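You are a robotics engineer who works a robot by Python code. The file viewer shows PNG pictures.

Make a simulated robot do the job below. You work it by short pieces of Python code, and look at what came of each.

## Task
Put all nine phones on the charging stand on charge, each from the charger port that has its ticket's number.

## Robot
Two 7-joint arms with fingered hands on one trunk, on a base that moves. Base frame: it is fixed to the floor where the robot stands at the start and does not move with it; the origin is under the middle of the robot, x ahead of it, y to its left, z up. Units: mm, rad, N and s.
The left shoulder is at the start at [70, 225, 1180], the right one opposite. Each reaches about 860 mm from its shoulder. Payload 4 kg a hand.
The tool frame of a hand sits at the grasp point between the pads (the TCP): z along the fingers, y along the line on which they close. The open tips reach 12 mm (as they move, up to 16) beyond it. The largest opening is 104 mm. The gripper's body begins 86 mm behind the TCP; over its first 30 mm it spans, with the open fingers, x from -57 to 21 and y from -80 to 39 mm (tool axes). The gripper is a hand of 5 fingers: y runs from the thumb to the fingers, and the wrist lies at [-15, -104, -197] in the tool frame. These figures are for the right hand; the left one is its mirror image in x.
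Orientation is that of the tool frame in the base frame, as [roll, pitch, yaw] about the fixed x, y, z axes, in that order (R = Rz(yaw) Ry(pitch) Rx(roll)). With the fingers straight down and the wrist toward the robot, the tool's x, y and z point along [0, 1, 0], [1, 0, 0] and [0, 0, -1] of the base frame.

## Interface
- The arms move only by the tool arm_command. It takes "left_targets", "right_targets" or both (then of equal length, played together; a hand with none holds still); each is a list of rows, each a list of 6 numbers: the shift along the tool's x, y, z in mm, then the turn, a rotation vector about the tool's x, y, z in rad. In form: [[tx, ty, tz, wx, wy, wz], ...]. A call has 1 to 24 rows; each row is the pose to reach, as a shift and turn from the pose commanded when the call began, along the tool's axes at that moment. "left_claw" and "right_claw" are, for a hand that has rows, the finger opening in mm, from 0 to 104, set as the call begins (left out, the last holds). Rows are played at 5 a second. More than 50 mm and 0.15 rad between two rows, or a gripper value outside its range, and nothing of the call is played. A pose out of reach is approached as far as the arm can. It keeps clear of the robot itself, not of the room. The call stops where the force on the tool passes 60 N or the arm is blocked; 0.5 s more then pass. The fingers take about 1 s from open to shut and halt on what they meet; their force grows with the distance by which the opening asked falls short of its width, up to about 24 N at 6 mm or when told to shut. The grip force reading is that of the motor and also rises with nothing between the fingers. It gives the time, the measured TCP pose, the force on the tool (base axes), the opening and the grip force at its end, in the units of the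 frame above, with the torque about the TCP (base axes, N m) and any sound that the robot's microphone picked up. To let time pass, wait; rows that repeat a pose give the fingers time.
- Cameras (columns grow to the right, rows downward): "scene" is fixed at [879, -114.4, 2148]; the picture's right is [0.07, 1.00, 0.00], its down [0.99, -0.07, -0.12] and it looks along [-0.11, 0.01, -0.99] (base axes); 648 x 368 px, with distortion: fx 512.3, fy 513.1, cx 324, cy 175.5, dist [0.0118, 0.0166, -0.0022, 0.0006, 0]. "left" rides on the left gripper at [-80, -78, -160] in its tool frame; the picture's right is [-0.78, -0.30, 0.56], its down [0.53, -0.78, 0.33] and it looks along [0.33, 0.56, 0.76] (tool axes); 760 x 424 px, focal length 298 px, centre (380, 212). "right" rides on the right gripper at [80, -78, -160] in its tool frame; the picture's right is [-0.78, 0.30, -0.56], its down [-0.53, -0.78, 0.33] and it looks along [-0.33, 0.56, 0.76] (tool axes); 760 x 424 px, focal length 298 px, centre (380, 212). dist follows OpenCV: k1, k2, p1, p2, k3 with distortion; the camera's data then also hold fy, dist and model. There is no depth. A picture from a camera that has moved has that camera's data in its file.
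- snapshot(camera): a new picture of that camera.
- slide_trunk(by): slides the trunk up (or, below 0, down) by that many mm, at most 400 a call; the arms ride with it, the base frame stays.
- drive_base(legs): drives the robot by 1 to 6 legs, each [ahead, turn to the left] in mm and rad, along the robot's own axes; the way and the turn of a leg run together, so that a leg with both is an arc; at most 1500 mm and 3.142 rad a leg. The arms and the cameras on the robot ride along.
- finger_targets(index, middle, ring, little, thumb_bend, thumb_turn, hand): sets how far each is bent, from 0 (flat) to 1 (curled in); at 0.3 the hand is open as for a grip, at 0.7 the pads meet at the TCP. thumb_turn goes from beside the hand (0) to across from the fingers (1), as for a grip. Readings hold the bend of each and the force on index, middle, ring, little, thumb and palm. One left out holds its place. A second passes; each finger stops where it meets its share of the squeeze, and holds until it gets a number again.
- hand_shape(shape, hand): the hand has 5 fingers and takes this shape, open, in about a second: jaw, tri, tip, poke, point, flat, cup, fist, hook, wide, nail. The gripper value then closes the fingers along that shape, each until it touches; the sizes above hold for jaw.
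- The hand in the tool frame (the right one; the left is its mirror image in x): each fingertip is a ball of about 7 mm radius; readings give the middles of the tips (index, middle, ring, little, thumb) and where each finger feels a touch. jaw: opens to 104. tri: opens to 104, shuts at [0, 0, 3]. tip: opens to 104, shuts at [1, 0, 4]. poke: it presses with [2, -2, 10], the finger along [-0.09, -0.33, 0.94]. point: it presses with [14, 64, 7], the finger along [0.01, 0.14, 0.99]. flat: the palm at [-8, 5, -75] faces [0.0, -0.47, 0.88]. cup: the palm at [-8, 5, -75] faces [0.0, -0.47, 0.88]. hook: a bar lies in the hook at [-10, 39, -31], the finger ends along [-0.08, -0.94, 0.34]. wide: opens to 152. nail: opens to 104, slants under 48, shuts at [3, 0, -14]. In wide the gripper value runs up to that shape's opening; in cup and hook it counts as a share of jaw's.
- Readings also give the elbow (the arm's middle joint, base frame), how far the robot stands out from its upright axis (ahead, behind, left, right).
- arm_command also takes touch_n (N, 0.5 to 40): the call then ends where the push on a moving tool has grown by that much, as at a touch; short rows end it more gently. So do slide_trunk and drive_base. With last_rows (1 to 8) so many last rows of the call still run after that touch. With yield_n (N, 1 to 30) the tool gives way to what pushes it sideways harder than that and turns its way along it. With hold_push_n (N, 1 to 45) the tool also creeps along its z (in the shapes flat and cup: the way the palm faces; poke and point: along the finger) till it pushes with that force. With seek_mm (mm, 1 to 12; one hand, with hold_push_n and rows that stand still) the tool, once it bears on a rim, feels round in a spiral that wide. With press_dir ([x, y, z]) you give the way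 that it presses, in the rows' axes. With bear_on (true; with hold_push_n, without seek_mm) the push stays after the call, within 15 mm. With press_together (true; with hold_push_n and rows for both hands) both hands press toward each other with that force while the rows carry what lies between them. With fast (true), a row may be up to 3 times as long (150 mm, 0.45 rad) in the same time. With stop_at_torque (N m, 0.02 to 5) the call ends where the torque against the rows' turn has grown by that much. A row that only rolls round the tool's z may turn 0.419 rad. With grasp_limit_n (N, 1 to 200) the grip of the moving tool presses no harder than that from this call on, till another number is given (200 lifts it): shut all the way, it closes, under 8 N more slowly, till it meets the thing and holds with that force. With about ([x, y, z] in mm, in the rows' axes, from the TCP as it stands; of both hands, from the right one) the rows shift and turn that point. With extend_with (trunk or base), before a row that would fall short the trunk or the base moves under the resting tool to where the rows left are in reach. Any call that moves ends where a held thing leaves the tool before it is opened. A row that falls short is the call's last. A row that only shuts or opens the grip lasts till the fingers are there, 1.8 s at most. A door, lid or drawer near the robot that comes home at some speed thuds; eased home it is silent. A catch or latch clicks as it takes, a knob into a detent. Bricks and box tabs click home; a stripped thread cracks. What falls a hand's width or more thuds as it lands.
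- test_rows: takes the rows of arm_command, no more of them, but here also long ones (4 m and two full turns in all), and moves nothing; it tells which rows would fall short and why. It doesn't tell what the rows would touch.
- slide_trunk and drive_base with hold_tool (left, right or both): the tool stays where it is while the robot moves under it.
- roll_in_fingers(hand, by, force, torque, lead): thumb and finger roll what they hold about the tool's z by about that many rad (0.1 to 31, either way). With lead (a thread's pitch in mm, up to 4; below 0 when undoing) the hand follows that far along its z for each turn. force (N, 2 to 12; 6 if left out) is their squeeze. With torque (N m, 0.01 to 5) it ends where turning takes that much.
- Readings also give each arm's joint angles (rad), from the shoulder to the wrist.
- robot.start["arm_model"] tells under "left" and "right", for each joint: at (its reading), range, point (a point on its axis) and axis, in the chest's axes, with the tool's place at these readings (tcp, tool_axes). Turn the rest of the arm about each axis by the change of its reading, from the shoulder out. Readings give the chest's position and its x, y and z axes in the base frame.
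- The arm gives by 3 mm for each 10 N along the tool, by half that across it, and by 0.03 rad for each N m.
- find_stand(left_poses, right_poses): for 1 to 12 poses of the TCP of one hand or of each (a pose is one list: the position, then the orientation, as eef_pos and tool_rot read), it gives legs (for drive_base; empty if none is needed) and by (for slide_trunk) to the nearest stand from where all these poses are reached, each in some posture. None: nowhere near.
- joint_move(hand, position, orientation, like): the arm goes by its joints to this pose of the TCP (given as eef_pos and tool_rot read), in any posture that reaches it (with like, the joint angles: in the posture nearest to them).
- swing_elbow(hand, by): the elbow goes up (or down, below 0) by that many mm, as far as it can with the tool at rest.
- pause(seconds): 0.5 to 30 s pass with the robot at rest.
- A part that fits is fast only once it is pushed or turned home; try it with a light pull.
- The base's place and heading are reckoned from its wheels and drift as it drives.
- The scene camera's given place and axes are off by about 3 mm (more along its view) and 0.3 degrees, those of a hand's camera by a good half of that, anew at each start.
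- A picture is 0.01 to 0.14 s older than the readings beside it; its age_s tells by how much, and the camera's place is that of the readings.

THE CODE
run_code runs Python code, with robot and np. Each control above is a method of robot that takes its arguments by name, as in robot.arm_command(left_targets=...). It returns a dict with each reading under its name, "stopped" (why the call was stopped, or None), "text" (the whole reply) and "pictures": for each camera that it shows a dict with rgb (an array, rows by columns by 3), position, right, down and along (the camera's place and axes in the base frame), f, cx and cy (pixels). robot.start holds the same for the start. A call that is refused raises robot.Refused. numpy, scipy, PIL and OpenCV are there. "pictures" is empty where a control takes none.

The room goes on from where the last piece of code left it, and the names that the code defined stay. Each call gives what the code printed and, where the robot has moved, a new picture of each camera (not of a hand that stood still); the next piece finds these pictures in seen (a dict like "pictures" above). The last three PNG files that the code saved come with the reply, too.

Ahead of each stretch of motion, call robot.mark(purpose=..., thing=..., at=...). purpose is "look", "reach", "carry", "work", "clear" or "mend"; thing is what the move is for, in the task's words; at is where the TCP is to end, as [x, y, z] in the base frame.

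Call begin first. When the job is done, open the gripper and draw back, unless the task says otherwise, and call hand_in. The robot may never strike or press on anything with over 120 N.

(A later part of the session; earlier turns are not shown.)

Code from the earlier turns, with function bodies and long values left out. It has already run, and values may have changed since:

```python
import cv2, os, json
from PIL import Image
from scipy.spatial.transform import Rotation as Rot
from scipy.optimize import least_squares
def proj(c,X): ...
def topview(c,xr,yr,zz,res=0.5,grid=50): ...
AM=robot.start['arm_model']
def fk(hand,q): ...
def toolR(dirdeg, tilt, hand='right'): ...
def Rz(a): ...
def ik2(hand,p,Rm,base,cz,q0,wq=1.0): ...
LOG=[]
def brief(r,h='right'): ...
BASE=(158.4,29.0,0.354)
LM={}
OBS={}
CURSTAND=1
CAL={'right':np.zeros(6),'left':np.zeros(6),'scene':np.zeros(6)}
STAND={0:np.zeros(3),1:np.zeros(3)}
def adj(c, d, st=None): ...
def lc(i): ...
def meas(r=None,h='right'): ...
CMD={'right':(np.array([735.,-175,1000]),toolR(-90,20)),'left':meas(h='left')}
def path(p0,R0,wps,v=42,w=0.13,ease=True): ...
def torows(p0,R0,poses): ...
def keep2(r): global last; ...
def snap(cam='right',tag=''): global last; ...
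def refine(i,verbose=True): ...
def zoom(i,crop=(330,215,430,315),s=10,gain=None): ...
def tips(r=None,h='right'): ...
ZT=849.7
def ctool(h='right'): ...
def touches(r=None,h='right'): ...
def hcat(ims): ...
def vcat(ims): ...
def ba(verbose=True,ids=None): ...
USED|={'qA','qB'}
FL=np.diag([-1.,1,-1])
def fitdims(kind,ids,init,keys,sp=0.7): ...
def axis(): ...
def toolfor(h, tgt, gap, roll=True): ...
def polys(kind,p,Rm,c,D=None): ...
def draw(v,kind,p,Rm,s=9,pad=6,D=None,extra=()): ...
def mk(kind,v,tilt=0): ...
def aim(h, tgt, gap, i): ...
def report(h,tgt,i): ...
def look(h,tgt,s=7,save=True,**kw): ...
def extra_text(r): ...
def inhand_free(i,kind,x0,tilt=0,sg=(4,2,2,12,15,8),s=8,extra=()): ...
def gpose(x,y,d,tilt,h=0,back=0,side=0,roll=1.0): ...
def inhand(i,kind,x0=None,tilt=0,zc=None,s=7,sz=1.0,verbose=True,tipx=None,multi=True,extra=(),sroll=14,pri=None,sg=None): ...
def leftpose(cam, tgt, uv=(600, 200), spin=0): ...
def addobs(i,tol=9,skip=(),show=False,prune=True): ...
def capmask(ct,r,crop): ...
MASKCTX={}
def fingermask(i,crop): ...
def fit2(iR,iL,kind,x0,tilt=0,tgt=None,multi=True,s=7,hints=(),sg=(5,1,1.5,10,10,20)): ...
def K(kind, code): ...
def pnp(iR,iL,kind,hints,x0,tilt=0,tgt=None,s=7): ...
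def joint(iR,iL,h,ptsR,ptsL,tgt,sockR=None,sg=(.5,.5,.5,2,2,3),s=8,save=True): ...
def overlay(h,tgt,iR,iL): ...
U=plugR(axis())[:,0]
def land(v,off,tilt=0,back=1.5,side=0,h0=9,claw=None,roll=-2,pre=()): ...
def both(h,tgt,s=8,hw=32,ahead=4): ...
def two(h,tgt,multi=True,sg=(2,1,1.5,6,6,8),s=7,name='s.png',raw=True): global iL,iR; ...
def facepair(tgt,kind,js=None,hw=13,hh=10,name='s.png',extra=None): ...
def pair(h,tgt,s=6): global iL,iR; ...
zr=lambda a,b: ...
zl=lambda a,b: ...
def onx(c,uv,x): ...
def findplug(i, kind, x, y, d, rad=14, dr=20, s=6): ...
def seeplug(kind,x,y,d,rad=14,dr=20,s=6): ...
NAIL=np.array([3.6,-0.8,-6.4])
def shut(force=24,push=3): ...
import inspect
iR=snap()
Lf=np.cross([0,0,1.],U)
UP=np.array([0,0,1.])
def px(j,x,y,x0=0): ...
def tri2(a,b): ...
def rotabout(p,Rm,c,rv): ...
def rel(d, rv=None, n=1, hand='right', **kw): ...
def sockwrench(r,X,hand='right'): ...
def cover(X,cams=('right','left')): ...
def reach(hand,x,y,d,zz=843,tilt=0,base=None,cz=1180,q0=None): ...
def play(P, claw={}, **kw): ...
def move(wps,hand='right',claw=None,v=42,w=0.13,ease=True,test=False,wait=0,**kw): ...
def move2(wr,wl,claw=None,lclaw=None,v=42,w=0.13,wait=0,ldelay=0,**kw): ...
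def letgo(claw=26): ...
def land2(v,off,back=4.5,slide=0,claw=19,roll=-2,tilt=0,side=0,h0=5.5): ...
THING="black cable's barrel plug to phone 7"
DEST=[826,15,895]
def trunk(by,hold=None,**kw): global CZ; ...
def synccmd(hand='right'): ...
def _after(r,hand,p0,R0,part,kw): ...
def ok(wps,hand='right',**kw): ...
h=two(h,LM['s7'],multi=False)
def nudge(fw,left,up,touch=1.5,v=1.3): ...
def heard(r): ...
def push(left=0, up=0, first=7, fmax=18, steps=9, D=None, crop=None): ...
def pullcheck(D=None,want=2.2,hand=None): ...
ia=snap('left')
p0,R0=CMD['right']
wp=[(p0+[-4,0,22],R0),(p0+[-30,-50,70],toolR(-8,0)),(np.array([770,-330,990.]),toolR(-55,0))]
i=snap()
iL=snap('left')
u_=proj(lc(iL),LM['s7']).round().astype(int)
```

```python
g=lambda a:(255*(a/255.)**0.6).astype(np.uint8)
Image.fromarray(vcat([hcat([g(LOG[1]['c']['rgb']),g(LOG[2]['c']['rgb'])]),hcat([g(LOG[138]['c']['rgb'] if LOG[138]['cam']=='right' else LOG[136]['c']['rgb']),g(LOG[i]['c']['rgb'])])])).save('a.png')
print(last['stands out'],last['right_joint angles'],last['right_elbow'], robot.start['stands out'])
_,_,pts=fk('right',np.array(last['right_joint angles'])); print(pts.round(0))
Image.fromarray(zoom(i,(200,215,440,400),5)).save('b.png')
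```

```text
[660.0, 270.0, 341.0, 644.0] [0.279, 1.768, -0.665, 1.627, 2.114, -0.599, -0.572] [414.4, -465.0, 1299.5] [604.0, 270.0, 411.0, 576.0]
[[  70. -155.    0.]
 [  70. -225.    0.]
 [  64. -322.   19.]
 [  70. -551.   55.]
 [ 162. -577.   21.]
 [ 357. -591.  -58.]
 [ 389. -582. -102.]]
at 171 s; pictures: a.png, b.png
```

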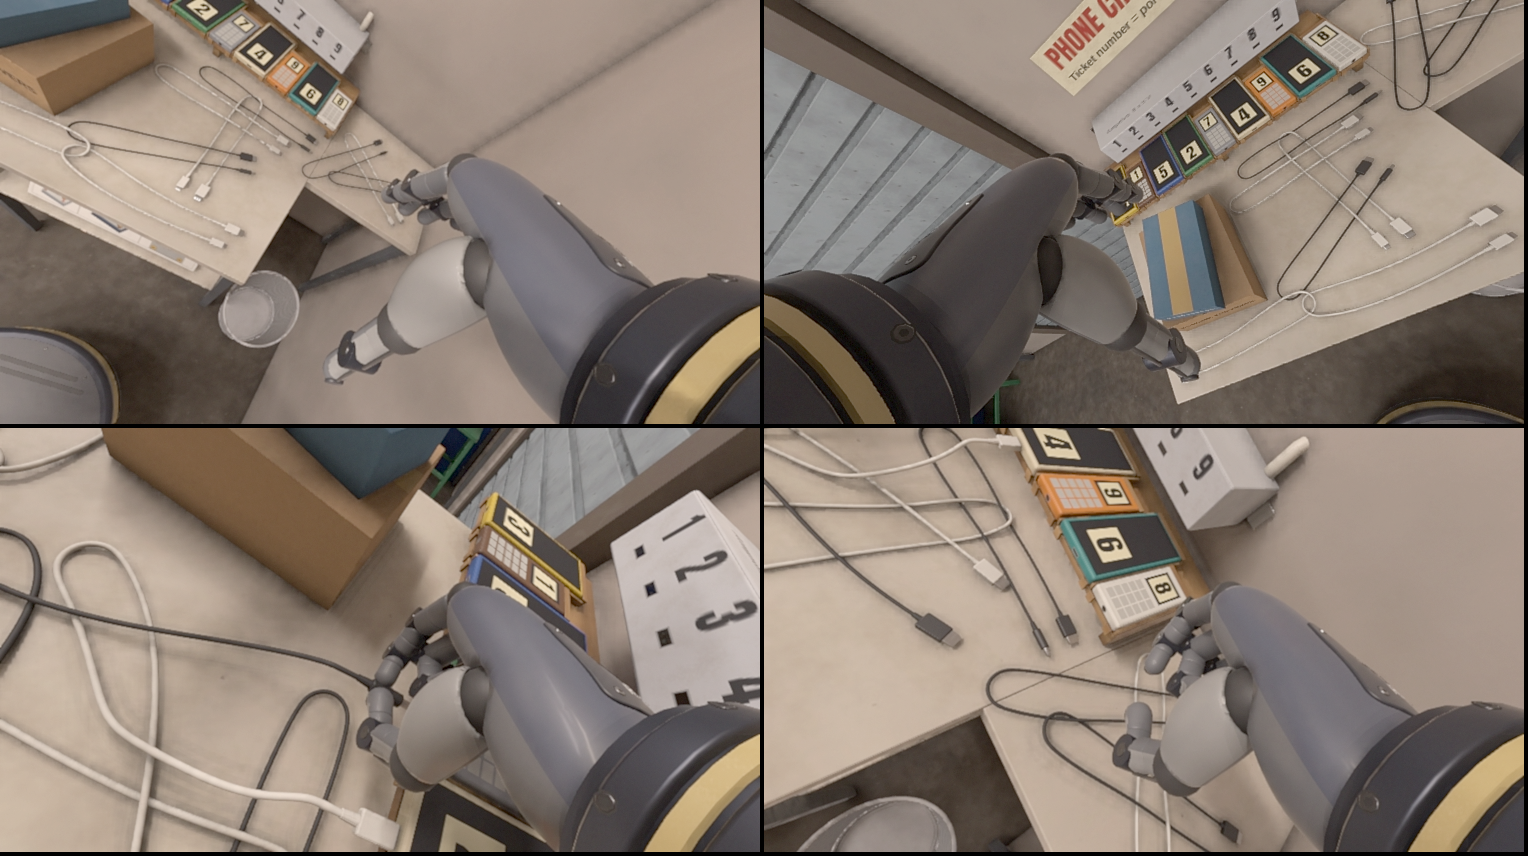

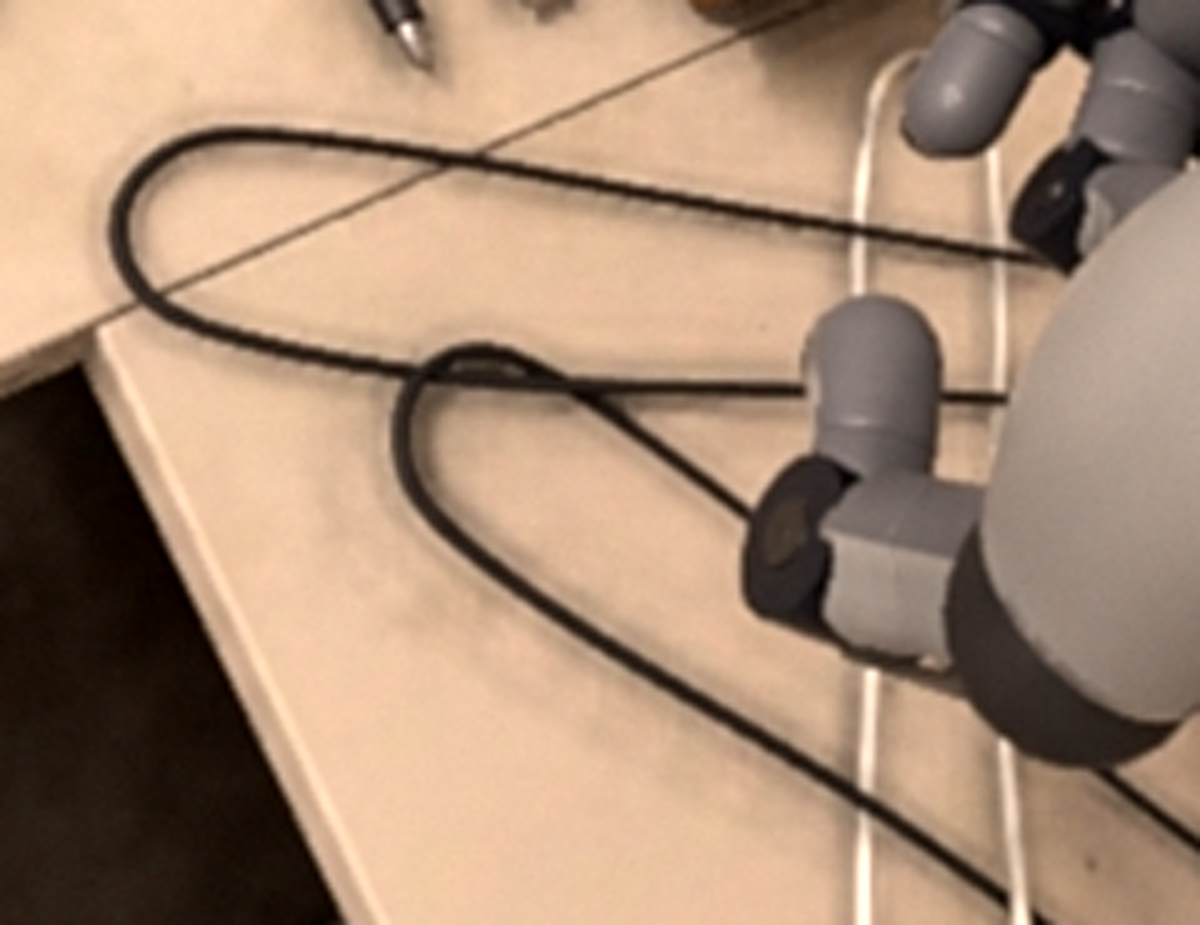

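```python
QR=np.array([0.8,1.1,-1,1.6,1.2,-1.1,-1]); QL=np.array([1.468,0.059,-1.651,1.62,0.052,-1.056,1.23])
def rch(hand,p,Rm,base,cz,q0=None):
    q,e,pts=ik2(hand,p,Rm,base,cz,(QR if hand=='right' else QL) if q0 is None else q0)
    rg=np.array(AM[hand]['range']); m=np.minimum(q-rg[:,0],rg[:,1]-q)
    return 'e%.0f j4=%.1f m%.2f(j%d) ely%d'%(e,q[3],m.min(),m.argmin()+1,pts[3][1])
for base in [(255,30,0.15),(290,30,0.15)]:
    print(base)
    for nm,hand,p,d,tl,czs in [('B3b','right',(932,-410,843),-33,0,(1120,1200)),('ph1','right',(832,217,895),0,0,(1200,1320)),('ph3','right',(832,283,895),0,0,(1200,1320)),('p1','right',(918,188,994),0,10,(1200,1320)),('A','right',(740,-265,850),-85,10,(1200,1320)),('W3c','right',(499,-200,843),-90,0,(1340,1420)),('W4c','left',(525,293,843),90,0,(1320,1400)),('ph2','left',(832,77,895),0,0,(1200,1320)),('W2c','left',(564,-80,843),180,0,(1200,1320)),('W2c','right',(564,-80,843),-179,0,(1320,1420)),('ph8','right',(832,-248,895),0,0,(1200,1320))]:
        print('  ',nm,hand,[(cz,rch(hand,p,toolR(d,tl,hand),base,cz)) for cz in czs])
    for cam,t in [((640,275,1080),LM['s1']),((700,246,1150),LM['p1']),((640,-190,1080),LM['s8']),((700,-120,1150),LM['p9'])]:
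        pl,Rl=leftpose(np.array(cam,float),t+[-14,0,0],uv=(620,230),spin=15); print('   obs',cam,pl.round(0),[(cz,rch('left',pl,Rl,base,cz)) for cz in(1200,1320)])
```

```text
(255, 30, 0.15)
   B3b right [(1120, 'e0 j4=0.6 m0.52(j4) ely-392'), (1200, 'e0 j4=0.2 m0.13(j4) ely-351')]
   ph1 right [(1200, 'e0 j4=1.0 m0.48(j2) ely-142'), (1320, 'e0 j4=0.7 m0.35(j2) ely-104')]
   ph3 right [(1200, 'e0 j4=0.7 m0.23(j2) ely-61'), (1320, 'e6 j4=0.2 m0.03(j2) ely-3')]
   p1 right [(1200, 'e0 j4=0.8 m0.48(j2) ely-140'), (1320, 'e0 j4=0.7 m0.42(j2) ely-121')]
   A right [(1200, 'e0 j4=2.2 m0.31(j4) ely-490'), (1320, 'e0 j4=1.9 m0.58(j4) ely-466')]
   W3c right [(1340, 'e0 j4=2.3 m0.23(j4) ely-480'), (1420, 'e0 j4=2.0 m0.53(j4) ely-452')]
   W4c left [(1320, 'e0 j4=2.3 m0.26(j4) ely558'), (1400, 'e0 j4=2.0 m0.53(j4) ely530')]
   ph2 left [(1200, 'e0 j4=1.1 m0.62(j2) ely363'), (1320, 'e0 j4=0.8 m0.50(j2) ely322')]
   W2c left [(1200, 'e62 j4=1.3 m0.03(j2) ely167'), (1320, 'e30 j4=1.1 m0.03(j6) ely155')]
   W2c right [(1320, 'e42 j4=2.0 m0.03(j6) ely-324'), (1420, 'e0 j4=1.6 m0.03(j6) ely-267')]
   ph8 right [(1200, 'e0 j4=1.3 m0.61(j6) ely-430'), (1320, 'e0 j4=1.1 m0.69(j6) ely-396')]
   obs (640, 275, 1080) [ 823.  323. 1032.] [(1200, 'e0 j4=2.1 m0.43(j4) ely573'), (1320, 'e0 j4=1.9 m0.60(j4) ely558')]
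   obs (700, 246, 1150) [ 886.  299. 1121.] [(1200, 'e0 j4=1.9 m0.57(j4) ely547'), (1320, 'e0 j4=1.9 m0.65(j4) ely543')]
   obs (640, -190, 1080) [ 823. -143. 1031.] [(1200, 'e0 j4=1.5 m0.15(j2) ely206'), (1320, 'e0 j4=1.3 m0.17(j2) ely203')]
   obs (700, -120, 1150) [ 886.  -69. 1121.] [(1200, 'e0 j4=1.6 m0.34(j2) ely270'), (1320, 'e0 j4=1.5 m0.34(j2) ely266')]
(290, 30, 0.15)
   B3b right [(1120, 'e0 j4=0.9 m0.61(j6) ely-432'), (1200, 'e0 j4=0.7 m0.69(j4) ely-414')]
   ph1 right [(1200, 'e0 j4=1.2 m0.53(j2) ely-159'), (1320, 'e0 j4=0.9 m0.46(j2) ely-138')]
   ph3 right [(1200, 'e0 j4=0.9 m0.32(j2) ely-89'), (1320, 'e0 j4=0.6 m0.20(j2) ely-55')]
   p1 right [(1200, 'e0 j4=1.1 m0.56(j2) ely-166'), (1320, 'e0 j4=1.0 m0.52(j2) ely-154')]
   A right [(1200, 'e0 j4=2.3 m0.20(j4) ely-498'), (1320, 'e0 j4=2.0 m0.48(j4) ely-475')]
   W3c right [(1340, 'e0 j4=2.3 m0.22(j4) ely-481'), (1420, 'e0 j4=2.0 m0.52(j4) ely-455')]
   W4c left [(1320, 'e0 j4=2.3 m0.21(j4) ely565'), (1400, 'e0 j4=2.0 m0.49(j4) ely537')]
   ph2 left [(1200, 'e0 j4=1.3 m0.72(j2) ely392'), (1320, 'e0 j4=1.0 m0.62(j2) ely360')]
   W2c left [(1200, 'e77 j4=1.4 m0.03(j2) ely167'), (1320, 'e39 j4=1.2 m0.03(j6) ely154')]
   W2c right [(1320, 'e51 j4=2.1 m0.03(j6) ely-338'), (1420, 'e6 j4=1.7 m0.03(j6) ely-276')]
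   ph8 right [(1200, 'e0 j4=1.5 m0.62(j6) ely-447'), (1320, 'e0 j4=1.3 m0.77(j6) ely-424')]
   obs (640, 275, 1080) [ 823.  323. 1032.] [(1200, 'e0 j4=2.2 m0.31(j4) ely577'), (1320, 'e0 j4=2.0 m0.49(j4) ely569')]
   obs (700, 246, 1150) [ 886.  299. 1121.] [(1200, 'e0 j4=2.1 m0.44(j4) ely559'), (1320, 'e0 j4=2.0 m0.53(j4) ely556')]
   obs (640, -190, 1080) [ 823. -143. 1031.] [(1200, 'e0 j4=1.6 m0.16(j2) ely206'), (1320, 'e0 j4=1.4 m0.19(j2) ely213')]
   obs (700, -120, 1150) [ 886.  -69. 1121.] [(1200, 'e0 j4=1.7 m0.37(j2) ely280'), (1320, 'e0 j4=1.6 m0.37(j2) ely275')]
at 171 s; pictures: none, as the robot has not moved
```

```python
pl,Rl=leftpose(np.array([640.,278,1085]),LM['s1']+[-14,0,0],uv=(620,230),spin=15); print(pl)
robot.mark(purpose='look',thing="phone 1's socket",at=pl.round(0).tolist())
if ok([(pl,Rl)],'left'): r=move([(pl,Rl)],'left')
def drive(legs,hold=None,**kw):
    global BASE
    b0=np.array(last['robot x, y, heading']); a={} if hold is None else {'hold_tool':hold}
    r=keep2(robot.drive_base(legs=legs,**a,**kw)); b1=np.array(r['robot x, y, heading']); BASE=tuple(b1); Q=Rz(b1[2]-b0[2])
    for hd in('right','left'):
        if hold not in(hd,'both'): CMD[hd]=(Q@(CMD[hd][0]-[b0[0],b0[1],0])+[b1[0],b1[1],0],Q@CMD[hd][1])
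        brief(r,hd); pm,Rm=meas(r,hd); print('   cmd-meas',(CMD[hd][0]-pm).round(1),np.degrees(Rot.from_matrix(CMD[hd][1]@Rm.T).as_rotvec()).round(1))
    print('base',b1,r['right_elbow'],extra_text(r)); return r
robot.mark(purpose='reach',thing="side table's black cable, barrel plug",at=[932,-410,870])
r=drive([[0,-0.2],[135,0]],hold='left')
```

```text
[ 823.09  323.46 1035.06]
t 172.9 stop None pos [822.8, 322.6, 1034.5] rot [2.497, -0.329, 1.248] F [-0.4, 0.7, 0.0] w 15.6 gf 0.0 ff [0.1, 0.1, 0.0, 0.1, 0.0, 0.1]
t 178.2 stop None pos [822.0, -422.8, 989.8] rot [3.141, -0.002, 1.988] F [-0.7, -0.6, 0.7] w 20.9 gf 0.1 ff [0.1, 0.0, 0.0, 0.0, 0.0, 0.0]
   cmd-meas [-5.5  0.5  0.2] [-0.1 -0.  -0.3]
t 178.2 stop None pos [819.7, 323.5, 1035.7] rot [2.491, -0.332, 1.252] F [-0.3, -0.7, 0.3] w 15.6 gf 0.1 ff [0.0, 0.1, 0.1, 0.1, 0.0, 0.0]
   cmd-meas [ 3.4 -0.  -0.6] [-0.1  0.1 -0.4]
base [288.    50.6    0.16] [442.2, -483.3, 1299.1] []
at 178 s; pictures: scene, right, left
```

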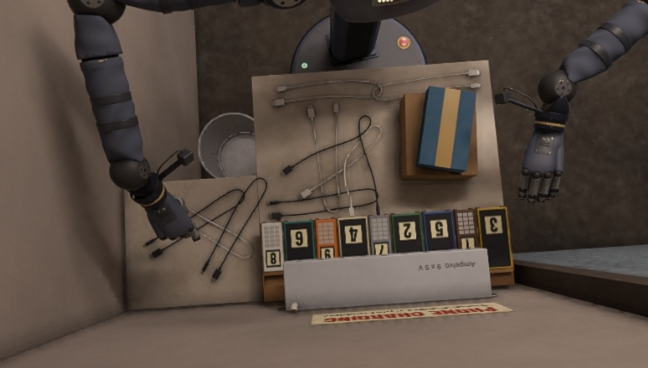

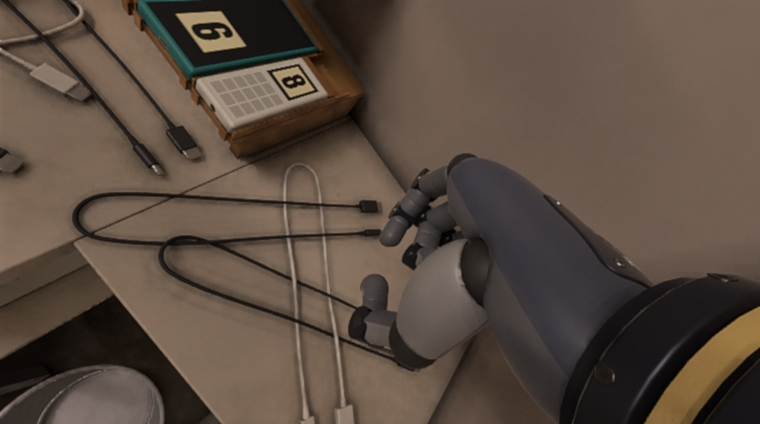

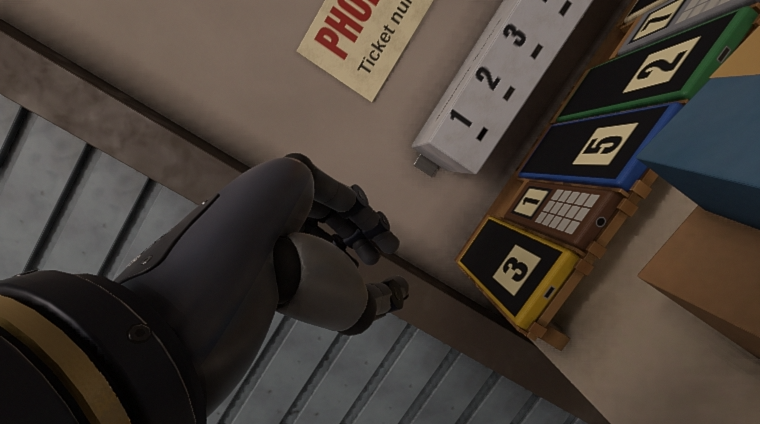

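```python
def restand(idx,tol=12):
    for i in idx: print(addobs(i,tol=tol,prune=False))
    def f(x):
        out=[x/[3,3,.01]]
        for i in idx:
            e=LOG[i]; c=adj(e['c'],CAL[e['cam']],x)
            out+=[(proj(c,LM[k[1]])-OBS[k])/1.0 for k in OBS if k[0]==i]
        return np.concatenate(out)
    r=least_squares(f,np.zeros(3),loss='soft_l1',x_scale=[1,1,.003]); STAND[CURSTAND]=r.x; print('stand',r.x.round(4).tolist(),'rms',np.sqrt((r.fun[3:]**2).mean()).round(2))
CURSTAND=2; STAND[2]=np.zeros(3)
i=snap(); j=snap('left'); restand([i,j])
for k in(i,j): addobs(k); refine(k)
for hd in('right','left'): CMD[hd]=(synccmd(hd),CMD[hd][1])
c=lc(i); Image.fromarray(topview(c,(700,1020),(-600,-230),ZT+3,res=0.4)).save('a.png')
WHITE=False; vb,im=findplug(i,'B',935,-414,-33); print(vb)
pg,Rg=gpose(vb[0],vb[1],vb[2],0,h=24,back=4.5,roll=0); print(move([(pg-[0,0,30],Rg)],test=True).split('\n')[0])
```

```text
['s8', 't8', 't6']
['p1', 'p2', 'p3', 's2', 't2', 't5', 's1', 't1', 's3', 't3']
stand [1.6731, 1.0318, -0.0056] rms 0.47
pic 150 ['s8', 't8', 't6'] shift [-0.3  1.6 -0.7] rot [-0.2 -0.  -0.7] rms 0.15
pic 151 ['p1', 'p2', 'p3', 's2', 't2', 't5', 't1', 's3', 't3'] shift [2.5 2.4 0.5] rot [-0.9 -0.2 -2. ] rms 0.22
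cmd-meas [ 0.9 -0.9 -0.9] my cmd-meas [-5.5  0.5  0.2]
cmd-meas [-0.  0. -1.] my cmd-meas [ 3.4 -0.  -0.6]
[ 935.36 -425.52  -31.78]
right hand would fall short: row 6 (row 6: the arm is stretched; short by 10.0 mm and 0.017 rad; the last pose is in reach with the trunk moved by -50.0 mm; with extend_with the robot looks for a place from which the rows are in reach)
at 178 s; pictures: scene, a.png
```

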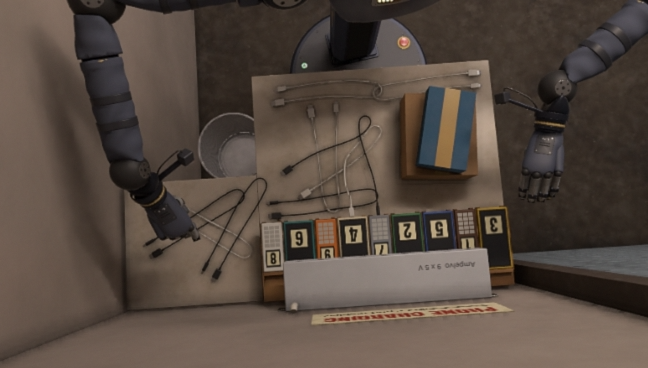

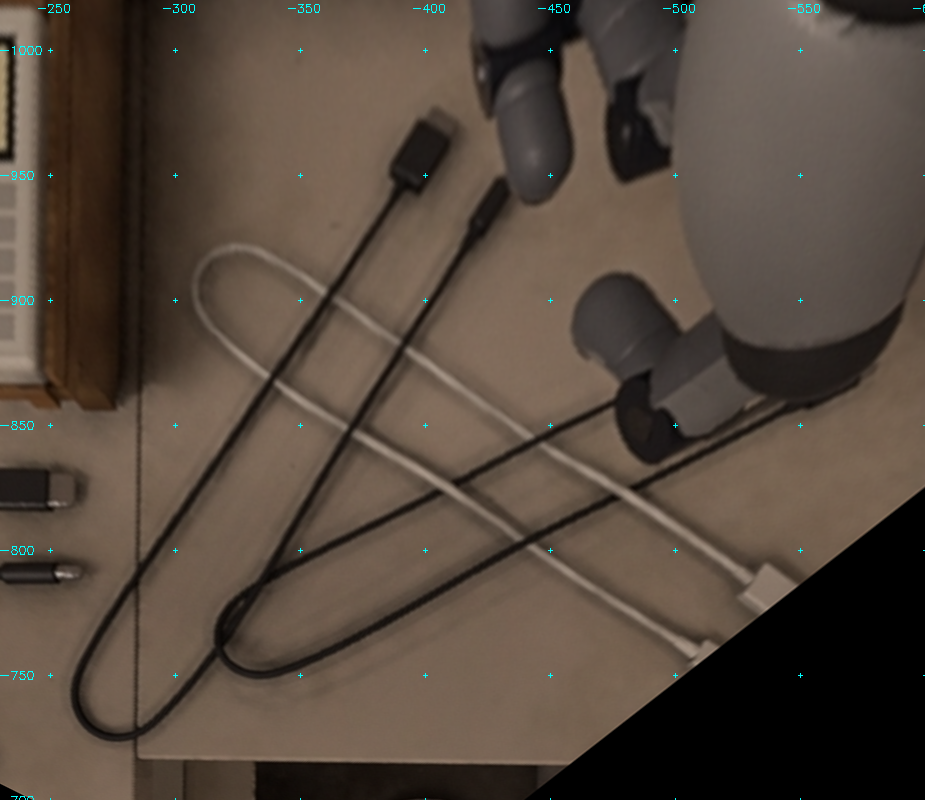

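```python
ACT='right'
def OB(): return 'left' if ACT=='right' else 'right'
def SG(h=None): return 1 if (h or ACT)=='right' else -1
def RB(tilt): return Rot.from_euler('y',np.radians(tilt*SG())).as_matrix()@(FL if ACT=='right' else np.diag([1.,-1,-1]))
def meas(r=None,h=None):
    r=r or last; h=h or ACT; return np.array(r[h+'_eef_pos'],float),Rot.from_euler('xyz',r[h+'_tool_rot']).as_matrix()
def brief(r,h=None):
    h=h or ACT; s=r['stopped']; s=None if not s else (s[:s.index('(')]+'touch' if 'changed by as much' in s else s)
    print(h[0],'t',r['time'],s or '','pos',r[h+'_eef_pos'],'F',r[h+'_force'],'w',r[h+'_width'],'ff',r[h+'_finger forces'][0],r[h+'_finger forces'][4],*([r[h+'_finger forces']] if max(r[h+'_finger forces'][1:4]+r[h+'_finger forces'][5:])>.5 else []))
def tips(r=None,h=None):
    r=r or last; h=h or ACT; t=np.array(r[h+'_fingertips']); print('tips',t[0],t[4])
def touches(r=None,h=None):
    r=r or last; h=h or ACT; t=r.get(h+'_touch'); p_,R_=meas(r,h)
    print('touch',None if not t else [(k,a,(p_+R_@np.array(a)).round().astype(int).tolist()) for k,a in enumerate(t) if a is not None])
_snap0=snap
def snap(cam=None,tag=''): return _snap0(cam or ACT,tag)
def move(wps,hand=None,claw=None,v=42,w=0.13,ease=True,test=False,wait=0,**kw):
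    hand=hand or ACT; p0,R0=CMD[hand]; poses=[(p0,R0)]*wait+path(p0,R0,wps,v,w,ease)
    if test:
        idx=np.unique(np.linspace(0,len(poses)-1,min(24,len(poses))).round().astype(int))
        return robot.test_rows(**{hand+'_targets':torows(p0,R0,[poses[i] for i in idx])})['text']
    return play({hand:poses},{hand:claw},**kw)
def ok(wps,hand=None,**kw):
    t=move(wps,hand,test=True,**kw)
    if not t.startswith('every'): print(t.split('\n')[0])
    return t.startswith('every')
def still(n=2,hand=None,claw=None,**kw):
    hand=hand or ACT
    if claw is not None: kw[hand+'_claw']=claw
    r=keep2(robot.arm_command(**{hand+'_targets':[[0]*6]*n},**kw))
    if 'hold_push_n' in kw or r['stopped']: CMD[hand]=meas(r,hand)
    brief(r,hand); return r
_rel0=rel
def rel(d,rv=None,n=1,hand=None,**kw): return _rel0(d,rv,n,hand or ACT,**kw)
def TR(d,tilt=0): return toolR(d,tilt,ACT)
def gpose(x,y,d,tilt,h=0,back=0,side=0,roll=1.0,pt=None):
    # side, roll: + toward / lifting the finger side, for either hand
    a=np.radians(d); dv=np.array([np.cos(a),np.sin(a),0]); lv=np.array([-dv[1],dv[0],0])*SG()
    Rm=Rot.from_rotvec(np.radians(roll*SG())*dv).as_matrix()@TR(d,tilt)
    return np.array([x,y,ZT+h])-back*dv+side*lv-Rm@((NAIL if pt is None else np.array(pt))*[SG(),1,1]),Rm
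def obspose(hand,cam,tgt,uv=(620,230),spin=15):
    cam,tgt=np.array(cam,float),np.array(tgt,float)
    if hand=='left': return leftpose(cam,tgt,uv,spin)
    M=np.diag([1.,-1,1]); p,Rm=leftpose(M@cam,M@tgt,uv,spin); return M@p,M@Rm@np.diag([-1.,1,1])
BACKS={'nail':((0,6.6,[0,16,-7]),(4,7.8,[0,-24,-9])),'tip':((0,6.8,[0,9,-17]),(4,8.0,[0,-17,-19]))}
def capmask(ct,r,crop,hand=None,own=False):
    hand=hand or ACT; M=np.zeros((424,760),np.uint8); t=np.array(r[hand+'_fingertips'])
    for k,rad,back in BACKS.get(r[hand+'_shape'],BACKS['nail']):
        for s in np.linspace(0,1,10):
            X=t[k]+s*np.array(back); u=proj(ct,X); d=(X-ct['position'])@ct['along']
            if d>20 and abs(u).max()<3000: cv2.circle(M,(int(round(u[0]*16)),int(round(u[1]*16))),int(16*((rad-(0 if own else .2)+s)*298/d*(1+.3*(np.hypot(u[0]-380,u[1]-212)/298)**2)+1.1)),1,-1,cv2.LINE_8,4)
    if own:
        P=np.array([(416,266),(406,281),(398,297),(394,310),(394,424),(760,424),(760,150),(450,150),(415,175),(400,205),(416,240),(409,248),(404,260),(407,266)])
        if hand=='left': P[:,0]=760-P[:,0]
        cv2.fillPoly(M,[P],1)
    return M[crop[1]:crop[3],crop[0]:crop[2]]>0
def fingermask(i,crop):
    e=LOG[i]
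    if i in MASKCTX: return capmask(*MASKCTX[i],crop)
    if e['cam']=='scene': return np.zeros((crop[3]-crop[1],crop[2]-crop[0]),bool)
    return capmask(ctool(e['cam']),e['r'],crop,e['cam'],True)
def redefine(name,*pairs):
    src=SRC.get(name) or inspect.getsource(globals()[name])
    for a,b in pairs:
        assert a in src,(name,a); src=src.replace(a,b)
    SRC[name]=src; exec(src,globals())
SRC={}
RBS="Rot.from_euler('y',np.radians(tilt)).as_matrix()@FL"
redefine('mk',(RBS,'RB(tilt)'))
redefine('fit2',(RBS,'RB(tilt)'),('ctool()','ctool(ACT)'))
redefine('inhand',("'right_fingertips'","ACT+'_fingertips'"),('ctool()','ctool(ACT)'),("Rot.from_euler('y',th).as_matrix()@FL",'RB(tilt)'))
redefine('toolfor',("Rot.from_euler('y',np.radians(h['tilt'])).as_matrix()@FL","RB(h['tilt'])"))
redefine('aim',("CMD['right']","CMD[ACT]"))
redefine('two',("snap('left')","snap(OB())"))
redefine('pair',("snap('left')","snap(OB())"),("CMD['right']","CMD[ACT]"))
redefine('findplug',("LOG[i]['cam']=='right'","LOG[i]['cam']!='scene'"))
redefine('seeplug',("CMD['right']","CMD[ACT]"),("-Rv[1,0],-Rv[0,0]","-SG()*Rv[1,0],-SG()*Rv[0,0]"))
redefine('nudge',("CMD['right']","CMD[ACT]"))
redefine('push',("CMD['right']","CMD[ACT]"),("'right_force'","ACT+'_force'"),("'right_fingertips'","ACT+'_fingertips'"))
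redefine('pullcheck',("'right_force'","ACT+'_force'"),("'right_fingertips'","ACT+'_fingertips'"))
def letgo(claw=26):
    robot.mark(purpose='clear',thing=THING,at=(CMD[ACT][0]+[0,0,30]).round(0).tolist()); return still(1,claw=claw,grasp_limit_n=24)
def handcrop(j,s=5):
    return zoom(j,(345,225,430,305) if LOG[j]['cam']=='right' else (330,225,415,305),s)
def shut(force=24,push=3,lift=24):
    dn=(CMD[ACT][1].T@[0,0,-1.]).round(4).tolist()
    r=still(2,hold_push_n=push,press_dir=dn)
    r=still(2,hold_push_n=push,press_dir=dn,claw=0,grasp_limit_n=5); tips(); ia=snap()
    r=still(2,hold_push_n=push,press_dir=dn,claw=0,grasp_limit_n=force); tips(); ib=snap()
    robot.mark(purpose='carry',thing=THING,at=DEST)
    p0,R0=CMD[ACT]; r=move([(p0+[0,0,lift],R0)],v=8,ease=False); tips(); touches(); ic=snap()
    Image.fromarray(hcat([handcrop(j) for j in (ia,ib,ic)])).save('s.png'); return ic
def shape(name,hand=None):
    r=keep2(robot.hand_shape(shape=name,hand=hand or ACT)); brief(r,hand); return r
print(last['left_joint angles'],last['right_joint angles'])
iS=snap('scene'); Image.fromarray(topview(lc(iS),(450,860),(-290,350),ZT+3,res=0.5)).save('a.png')
ACT='left'
for cz in(1300,1340,1380):
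    print(cz,rch('left',*gpose(525,297,90,0,h=25,back=5),BASE,cz),rch('left',(600,200,1040),TR(50),BASE,cz),rch('left',(690,50,1000),TR(10),BASE,cz),rch('left',(832,77,895),TR(0),BASE,cz),rch('right',*obspose('right',(620,20,1085),LM['s2']+[-14,0,0]),BASE,cz))
print(obspose('right',(620,20,1085),LM['s2']+[-14,0,0])[0])
```

```text
[1.347, 1.157, -1.726, 2.18, -0.166, -0.66, 1.281] [0.29, 1.77, -0.677, 1.627, 2.117, -0.599, -0.576]
1300 e0 j4=2.4 m0.07(j4) ely585 e20 j4=2.5 m0.03(j4) ely560 e0 j4=1.9 m0.59(j4) ely450 e0 j4=1.0 m0.58(j2) ely370 e0 j4=2.4 m0.16(j4) ely-351
1340 e0 j4=2.3 m0.20(j4) ely579 e10 j4=2.5 m0.03(j4) ely567 e0 j4=1.9 m0.64(j4) ely442 e0 j4=0.9 m0.53(j2) ely353 e0 j4=2.3 m0.25(j4) ely-333
1380 e0 j4=2.2 m0.33(j4) ely567 e0 j4=2.5 m0.05(j4) ely566 e0 j4=1.8 m0.71(j4) ely442 e0 j4=0.8 m0.47(j2) ely330 e0 j4=2.2 m0.36(j4) ely-333
[ 802.76  -32.92 1041.62]
at 178 s; pictures: a.png
```

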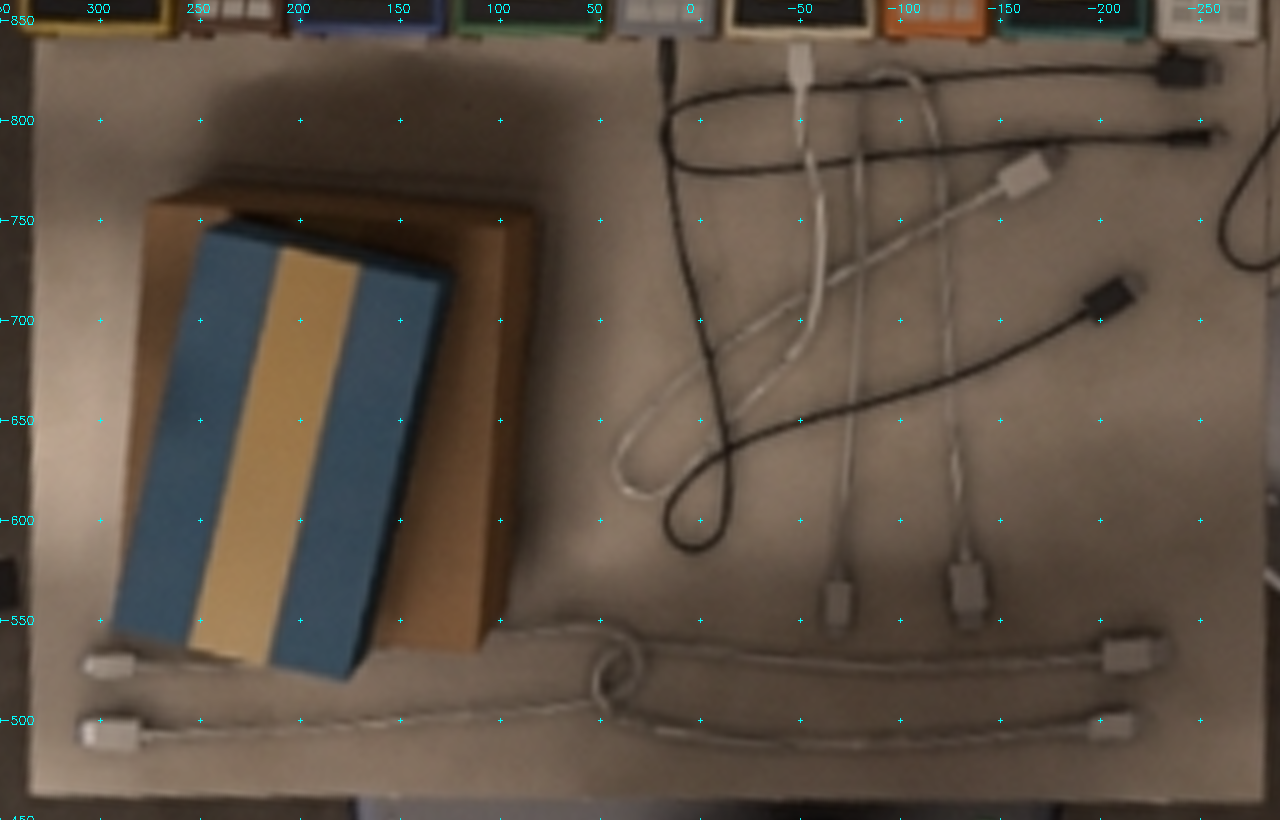

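```python
THING="white cable's USB-C plug to phone 2"; DEST=[826,77,895]
robot.mark(purpose='reach',thing="white cable behind the box, USB-C plug",at=[527,294,870])
r=trunk(120); shape('nail')
pg,Rg=gpose(527,296,90,0,h=45,back=0,roll=0)
wp=[(np.array([660,345,1040.]),TR(80,22)),(pg+[15,18,60],TR(90,0)),(pg,Rg)]
if ok(wp): r=move(wp,claw=19)
WHITE=True; v,off,i=seeplug('C',527,296,90)
print(last['left_joint angles'],last['left_elbow'])
```

```text
r t 180.2  pos [822.3, -423.8, 1108.3] F [0.2, 0.0, -0.2] w 20.9 ff 0.0 0.1
l t 180.2  pos [820.0, 322.6, 1153.6] F [0.4, 0.4, 0.7] w 15.6 ff 0.1 0.1
chest [290.7, 49.3, 1364.2] []
l t 181.1  pos [819.3, 323.2, 1154.5] F [-0.3, 0.4, 0.3] w 93.9 ff 0.0 0.1
l t 184.1  pos [527.5, 296.3, 888.4] F [-0.3, -0.6, -0.9] w 20.4 ff 0.1 0.0
plug [530.52 295.9   89.21] in tool [-5.  -0.4 35.2] hand dir 90.0 off [ 3.22  1.08 -0.14] 1
[0.798, 1.077, -2.073, 2.302, -0.33, -1.175, 1.792] [394.1, 579.4, 1240.3]
at 184 s; pictures: scene, right, left, s.png
```

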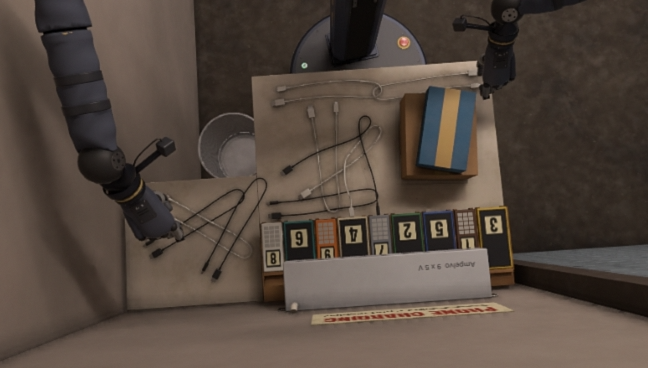

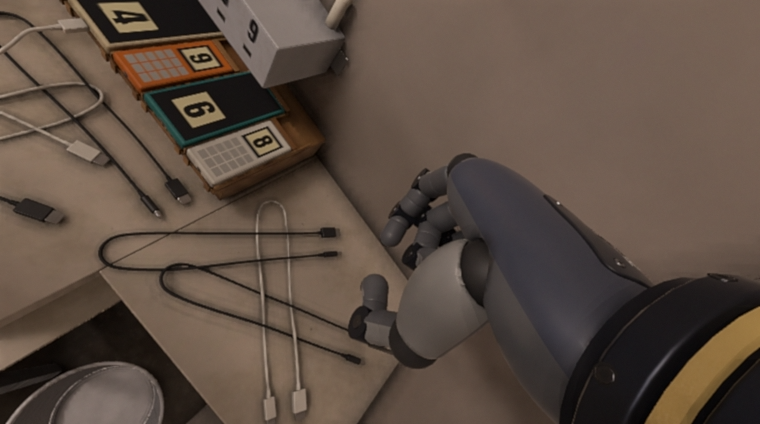

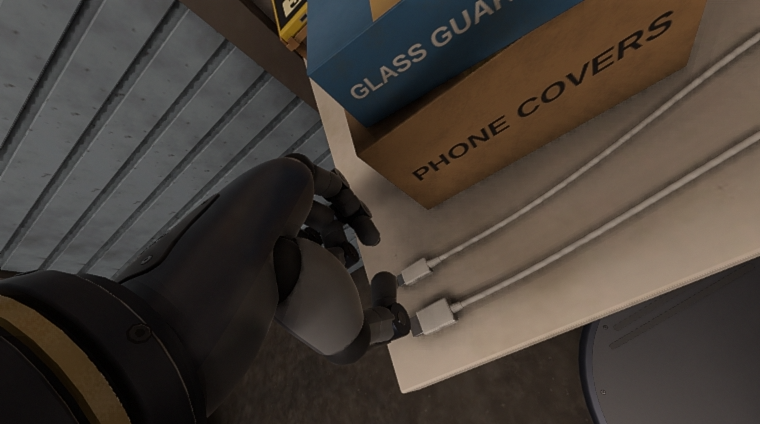

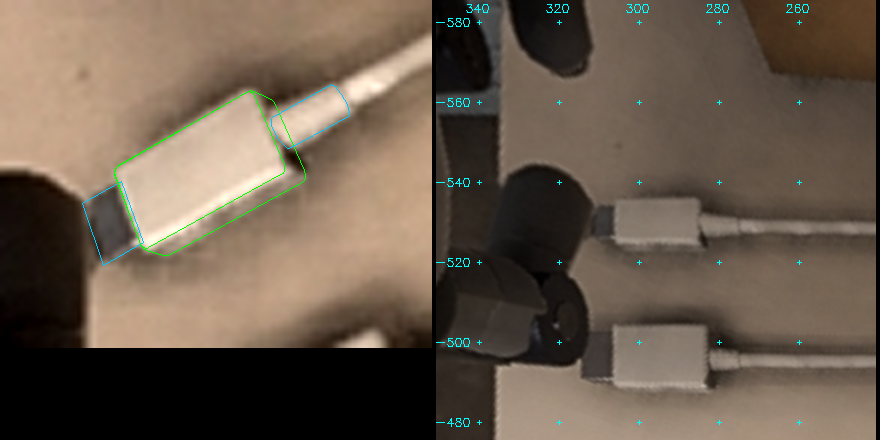

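```python
def land2(v,off,back=4.5,side=0,slide=0,claw=19,roll=-1,tilt=0,h0=4.5,dyaw=0,fast=14):
    # side: first offset, slide: further shift made just above the table (+ toward the finger side)
    pg,Rg=gpose(v[0],v[1],v[2],tilt,back=back,side=side,roll=roll); pg[:2]-=off[:2]
    a=np.radians(v[2]); lv=np.array([-np.sin(a),np.cos(a),0])*SG(); R2=Rz(np.radians(dyaw))@Rg
    r=move([(pg+[0,0,h0+9],Rg),(pg+[0,0,h0],Rg)],claw=claw,v=fast,touch_n=6)
    if r['stopped']: tips(); touches(); return r
    w=[(pg+slide*lv*.85+[0,0,h0-.5],R2),(pg+slide*lv+[0,0,1.5],R2)] if slide else []
    r=move(w+[(pg+slide*lv+[0,0,-4.5],R2)],v=4,ease=False,touch_n=2.8); tips(); touches(); return r
land2(v,off,back=4.8,side=3.5,slide=9.5,claw=19,tilt=-4,roll=-1)
v2,off2,i=seeplug('C',v[0]+8,v[1],v[2]-5,rad=8)
```

```text
l t 186.3  pos [531.8, 291.6, 848.3] F [0.4, 0.1, 0.6] w 20.4 ff 0.0 0.4
l t 187.8 stopped in row 5 touch pos [541.4, 292.0, 845.5] F [0.3, 0.3, 1.3] w 19.9 ff 0.1 0.8
tips [ -2.5  16.7 -13.8] [ -3.5 -17.7 -14.8]
touch [(4, [1.0, -34.3, -11.6], [507, 294, 858])]
plug [539.96 296.14  87.58] in tool [-0.4 -5.  -7.3] hand dir 89.1 off [3.83 2.97 0.01] 0
at 188 s; pictures: scene, left, s.png
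```

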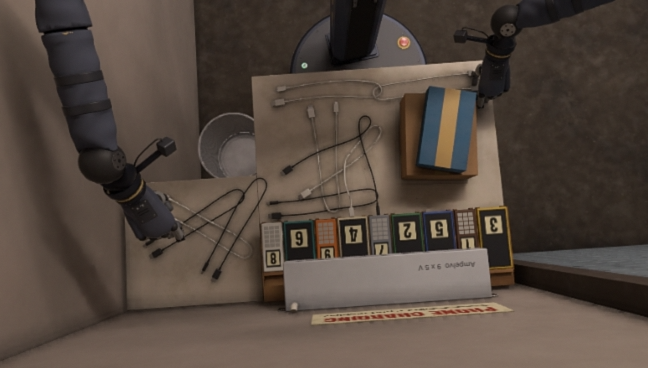

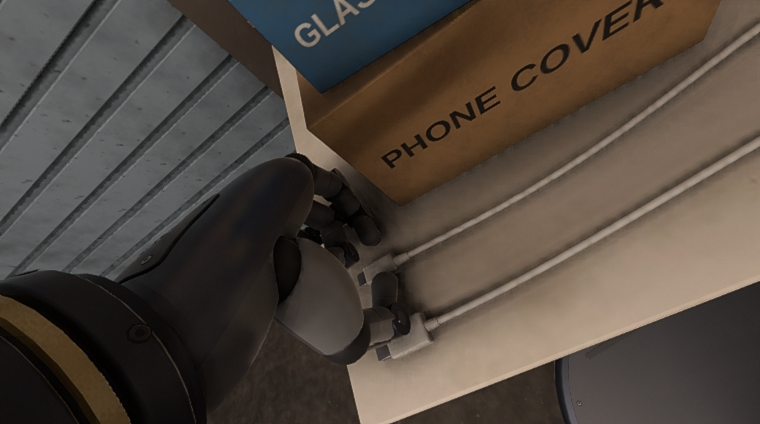

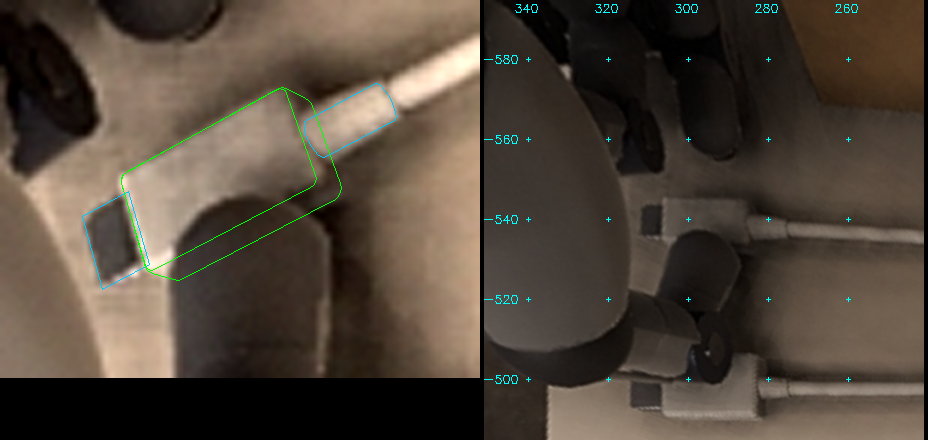

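```python
p0,R0=CMD['left']
r=move([(p0+[4,-2,0.5],R0),(p0+[6,-2.3,-1],R0),(p0+[6,-2.3,-7],R0)],v=4,ease=False,touch_n=2.8); tips(); touches()
v2,off2,i=seeplug('C',v2[0]+5,v2[1],v2[2]-3,rad=8)
t=last.get('left_touch') or []; pm,Rm=meas(); low=[(pm+Rm@np.array(a))[2] for a in t if a is not None]
if pm[2]<844.4 and (not low or max(low)<853):
    ic=shut(22); hC=inhand(ic,'C',tilt=-4); Image.fromarray(hC['im']).save('t.png')
```

```text
l t 189.2 stopped in row 4 touch pos [545.4, 289.9, 845.8] F [-0.3, 0.5, -0.7] w 20.2 ff 0.0 0.1
tips [ -2.5  16.7 -13.8] [ -2.2 -17.  -15. ]
touch None
plug [548.54 294.6   84.07] in tool [ 2.7 -1.  -7.6] hand dir 89.1 off [ 2.41  0.67 -0.36] 0
at 189 s; pictures: scene, left, s.png
```

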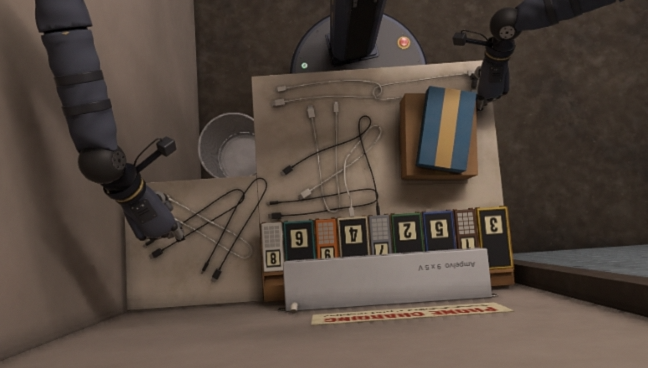

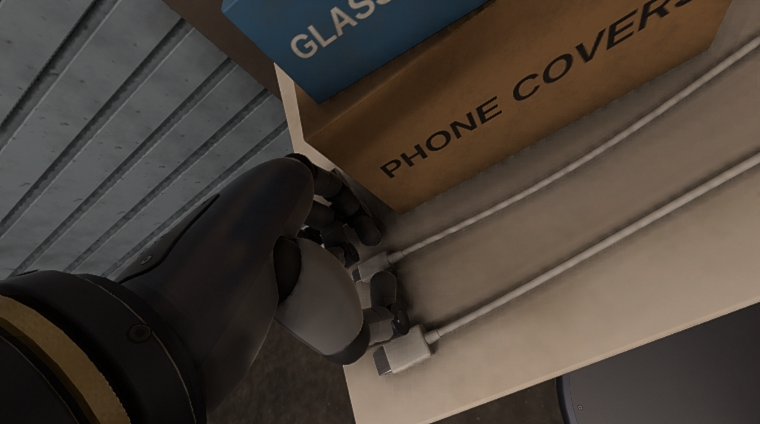

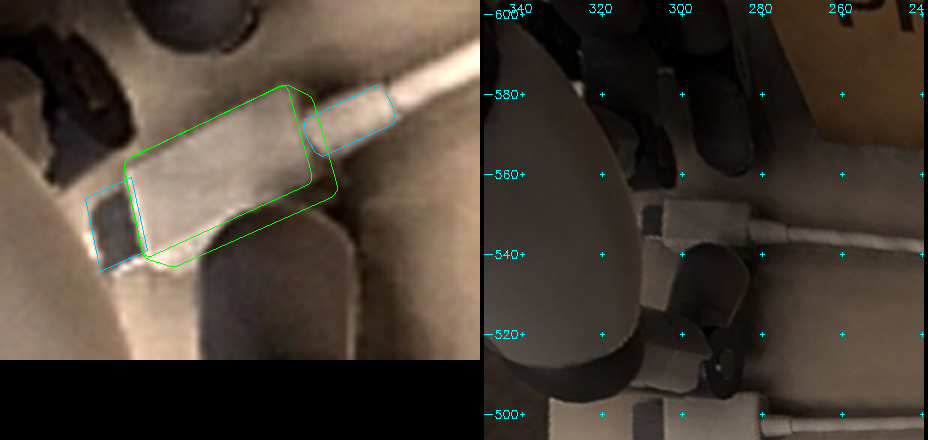

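```python
dn=(CMD[ACT][1].T@[0,0,-1.]).round(4).tolist()
r=still(2,hold_push_n=3,press_dir=dn); tips(); touches(); i=snap()
Image.fromarray(zoom(i,(325,215,445,375),6)).save('s.png')
```

```text
l t 189.9  pos [547.8, 291.2, 843.0] F [0.2, 0.4, -0.1] w 19.5 ff 0.0 0.2
tips [ -2.5  16.7 -13.8] [ -2.1 -16.8 -14.8]
touch None
at 190 s; pictures: scene, s.png
```

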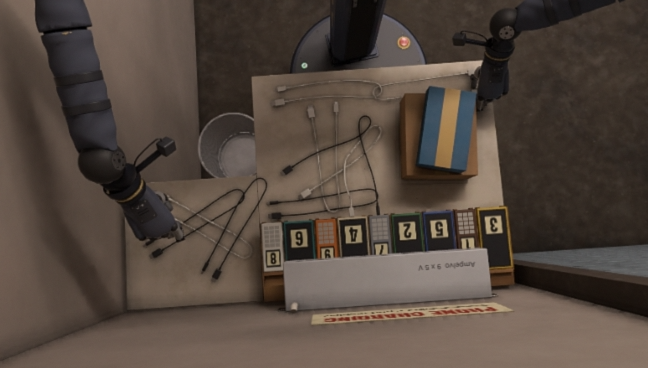

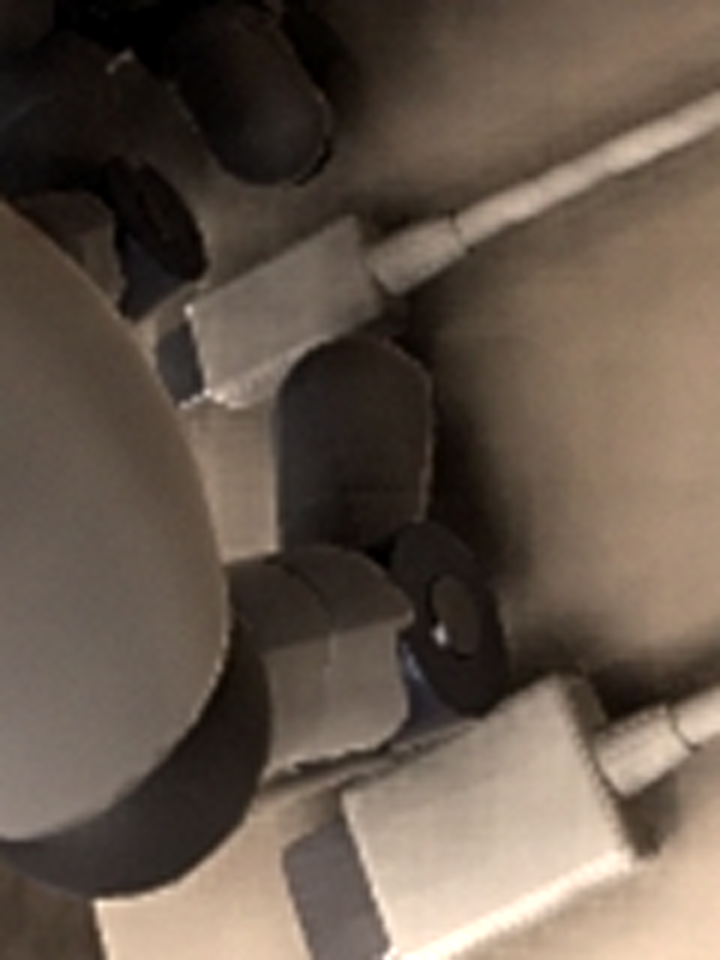

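```python
ic=shut(22); hC=inhand(ic,'C',tilt=-4); Image.fromarray(hC['im']).save('t.png')
```

```text
l t 190.7  pos [547.3, 288.9, 842.0] F [0.6, 0.2, 5.6] w 20.1 ff 3.9 1.1
l t 191.6  pos [547.3, 288.9, 842.0] F [0.3, -0.1, 1.2] w 11.5 ff 2.5 0.9
tips [ -3.9  11.1 -14.8] [ -3.1 -14.1 -15.7]
l t 192.5  pos [546.5, 288.9, 844.1] F [-0.1, -0.1, 5.0] w 7.6 ff 22.8 18.9
tips [ -3.9  10.3 -14.2] [ -3.1 -13.2 -15.5]
l t 193.7  pos [546.4, 289.1, 865.3] F [1.3, 0.5, 0.0] w 6.8 ff 17.4 17.6
tips [ -3.5   9.3 -12.9] [ -1.7 -11.7 -14.9]
touch [(0, [-0.7, 5.6, -8.8], [552, 289, 874]), (4, [0.4, -7.9, -9.9], [539, 290, 875])]
inhand 159 [-0.63 -0.74 -7.79 -8.36 -6.37  4.42] prior [-2.24 -0.8  -8.71] tip [15.92  1.68 -7.09] cost 230
at 194 s; pictures: scene, left, s.png, t.png
```

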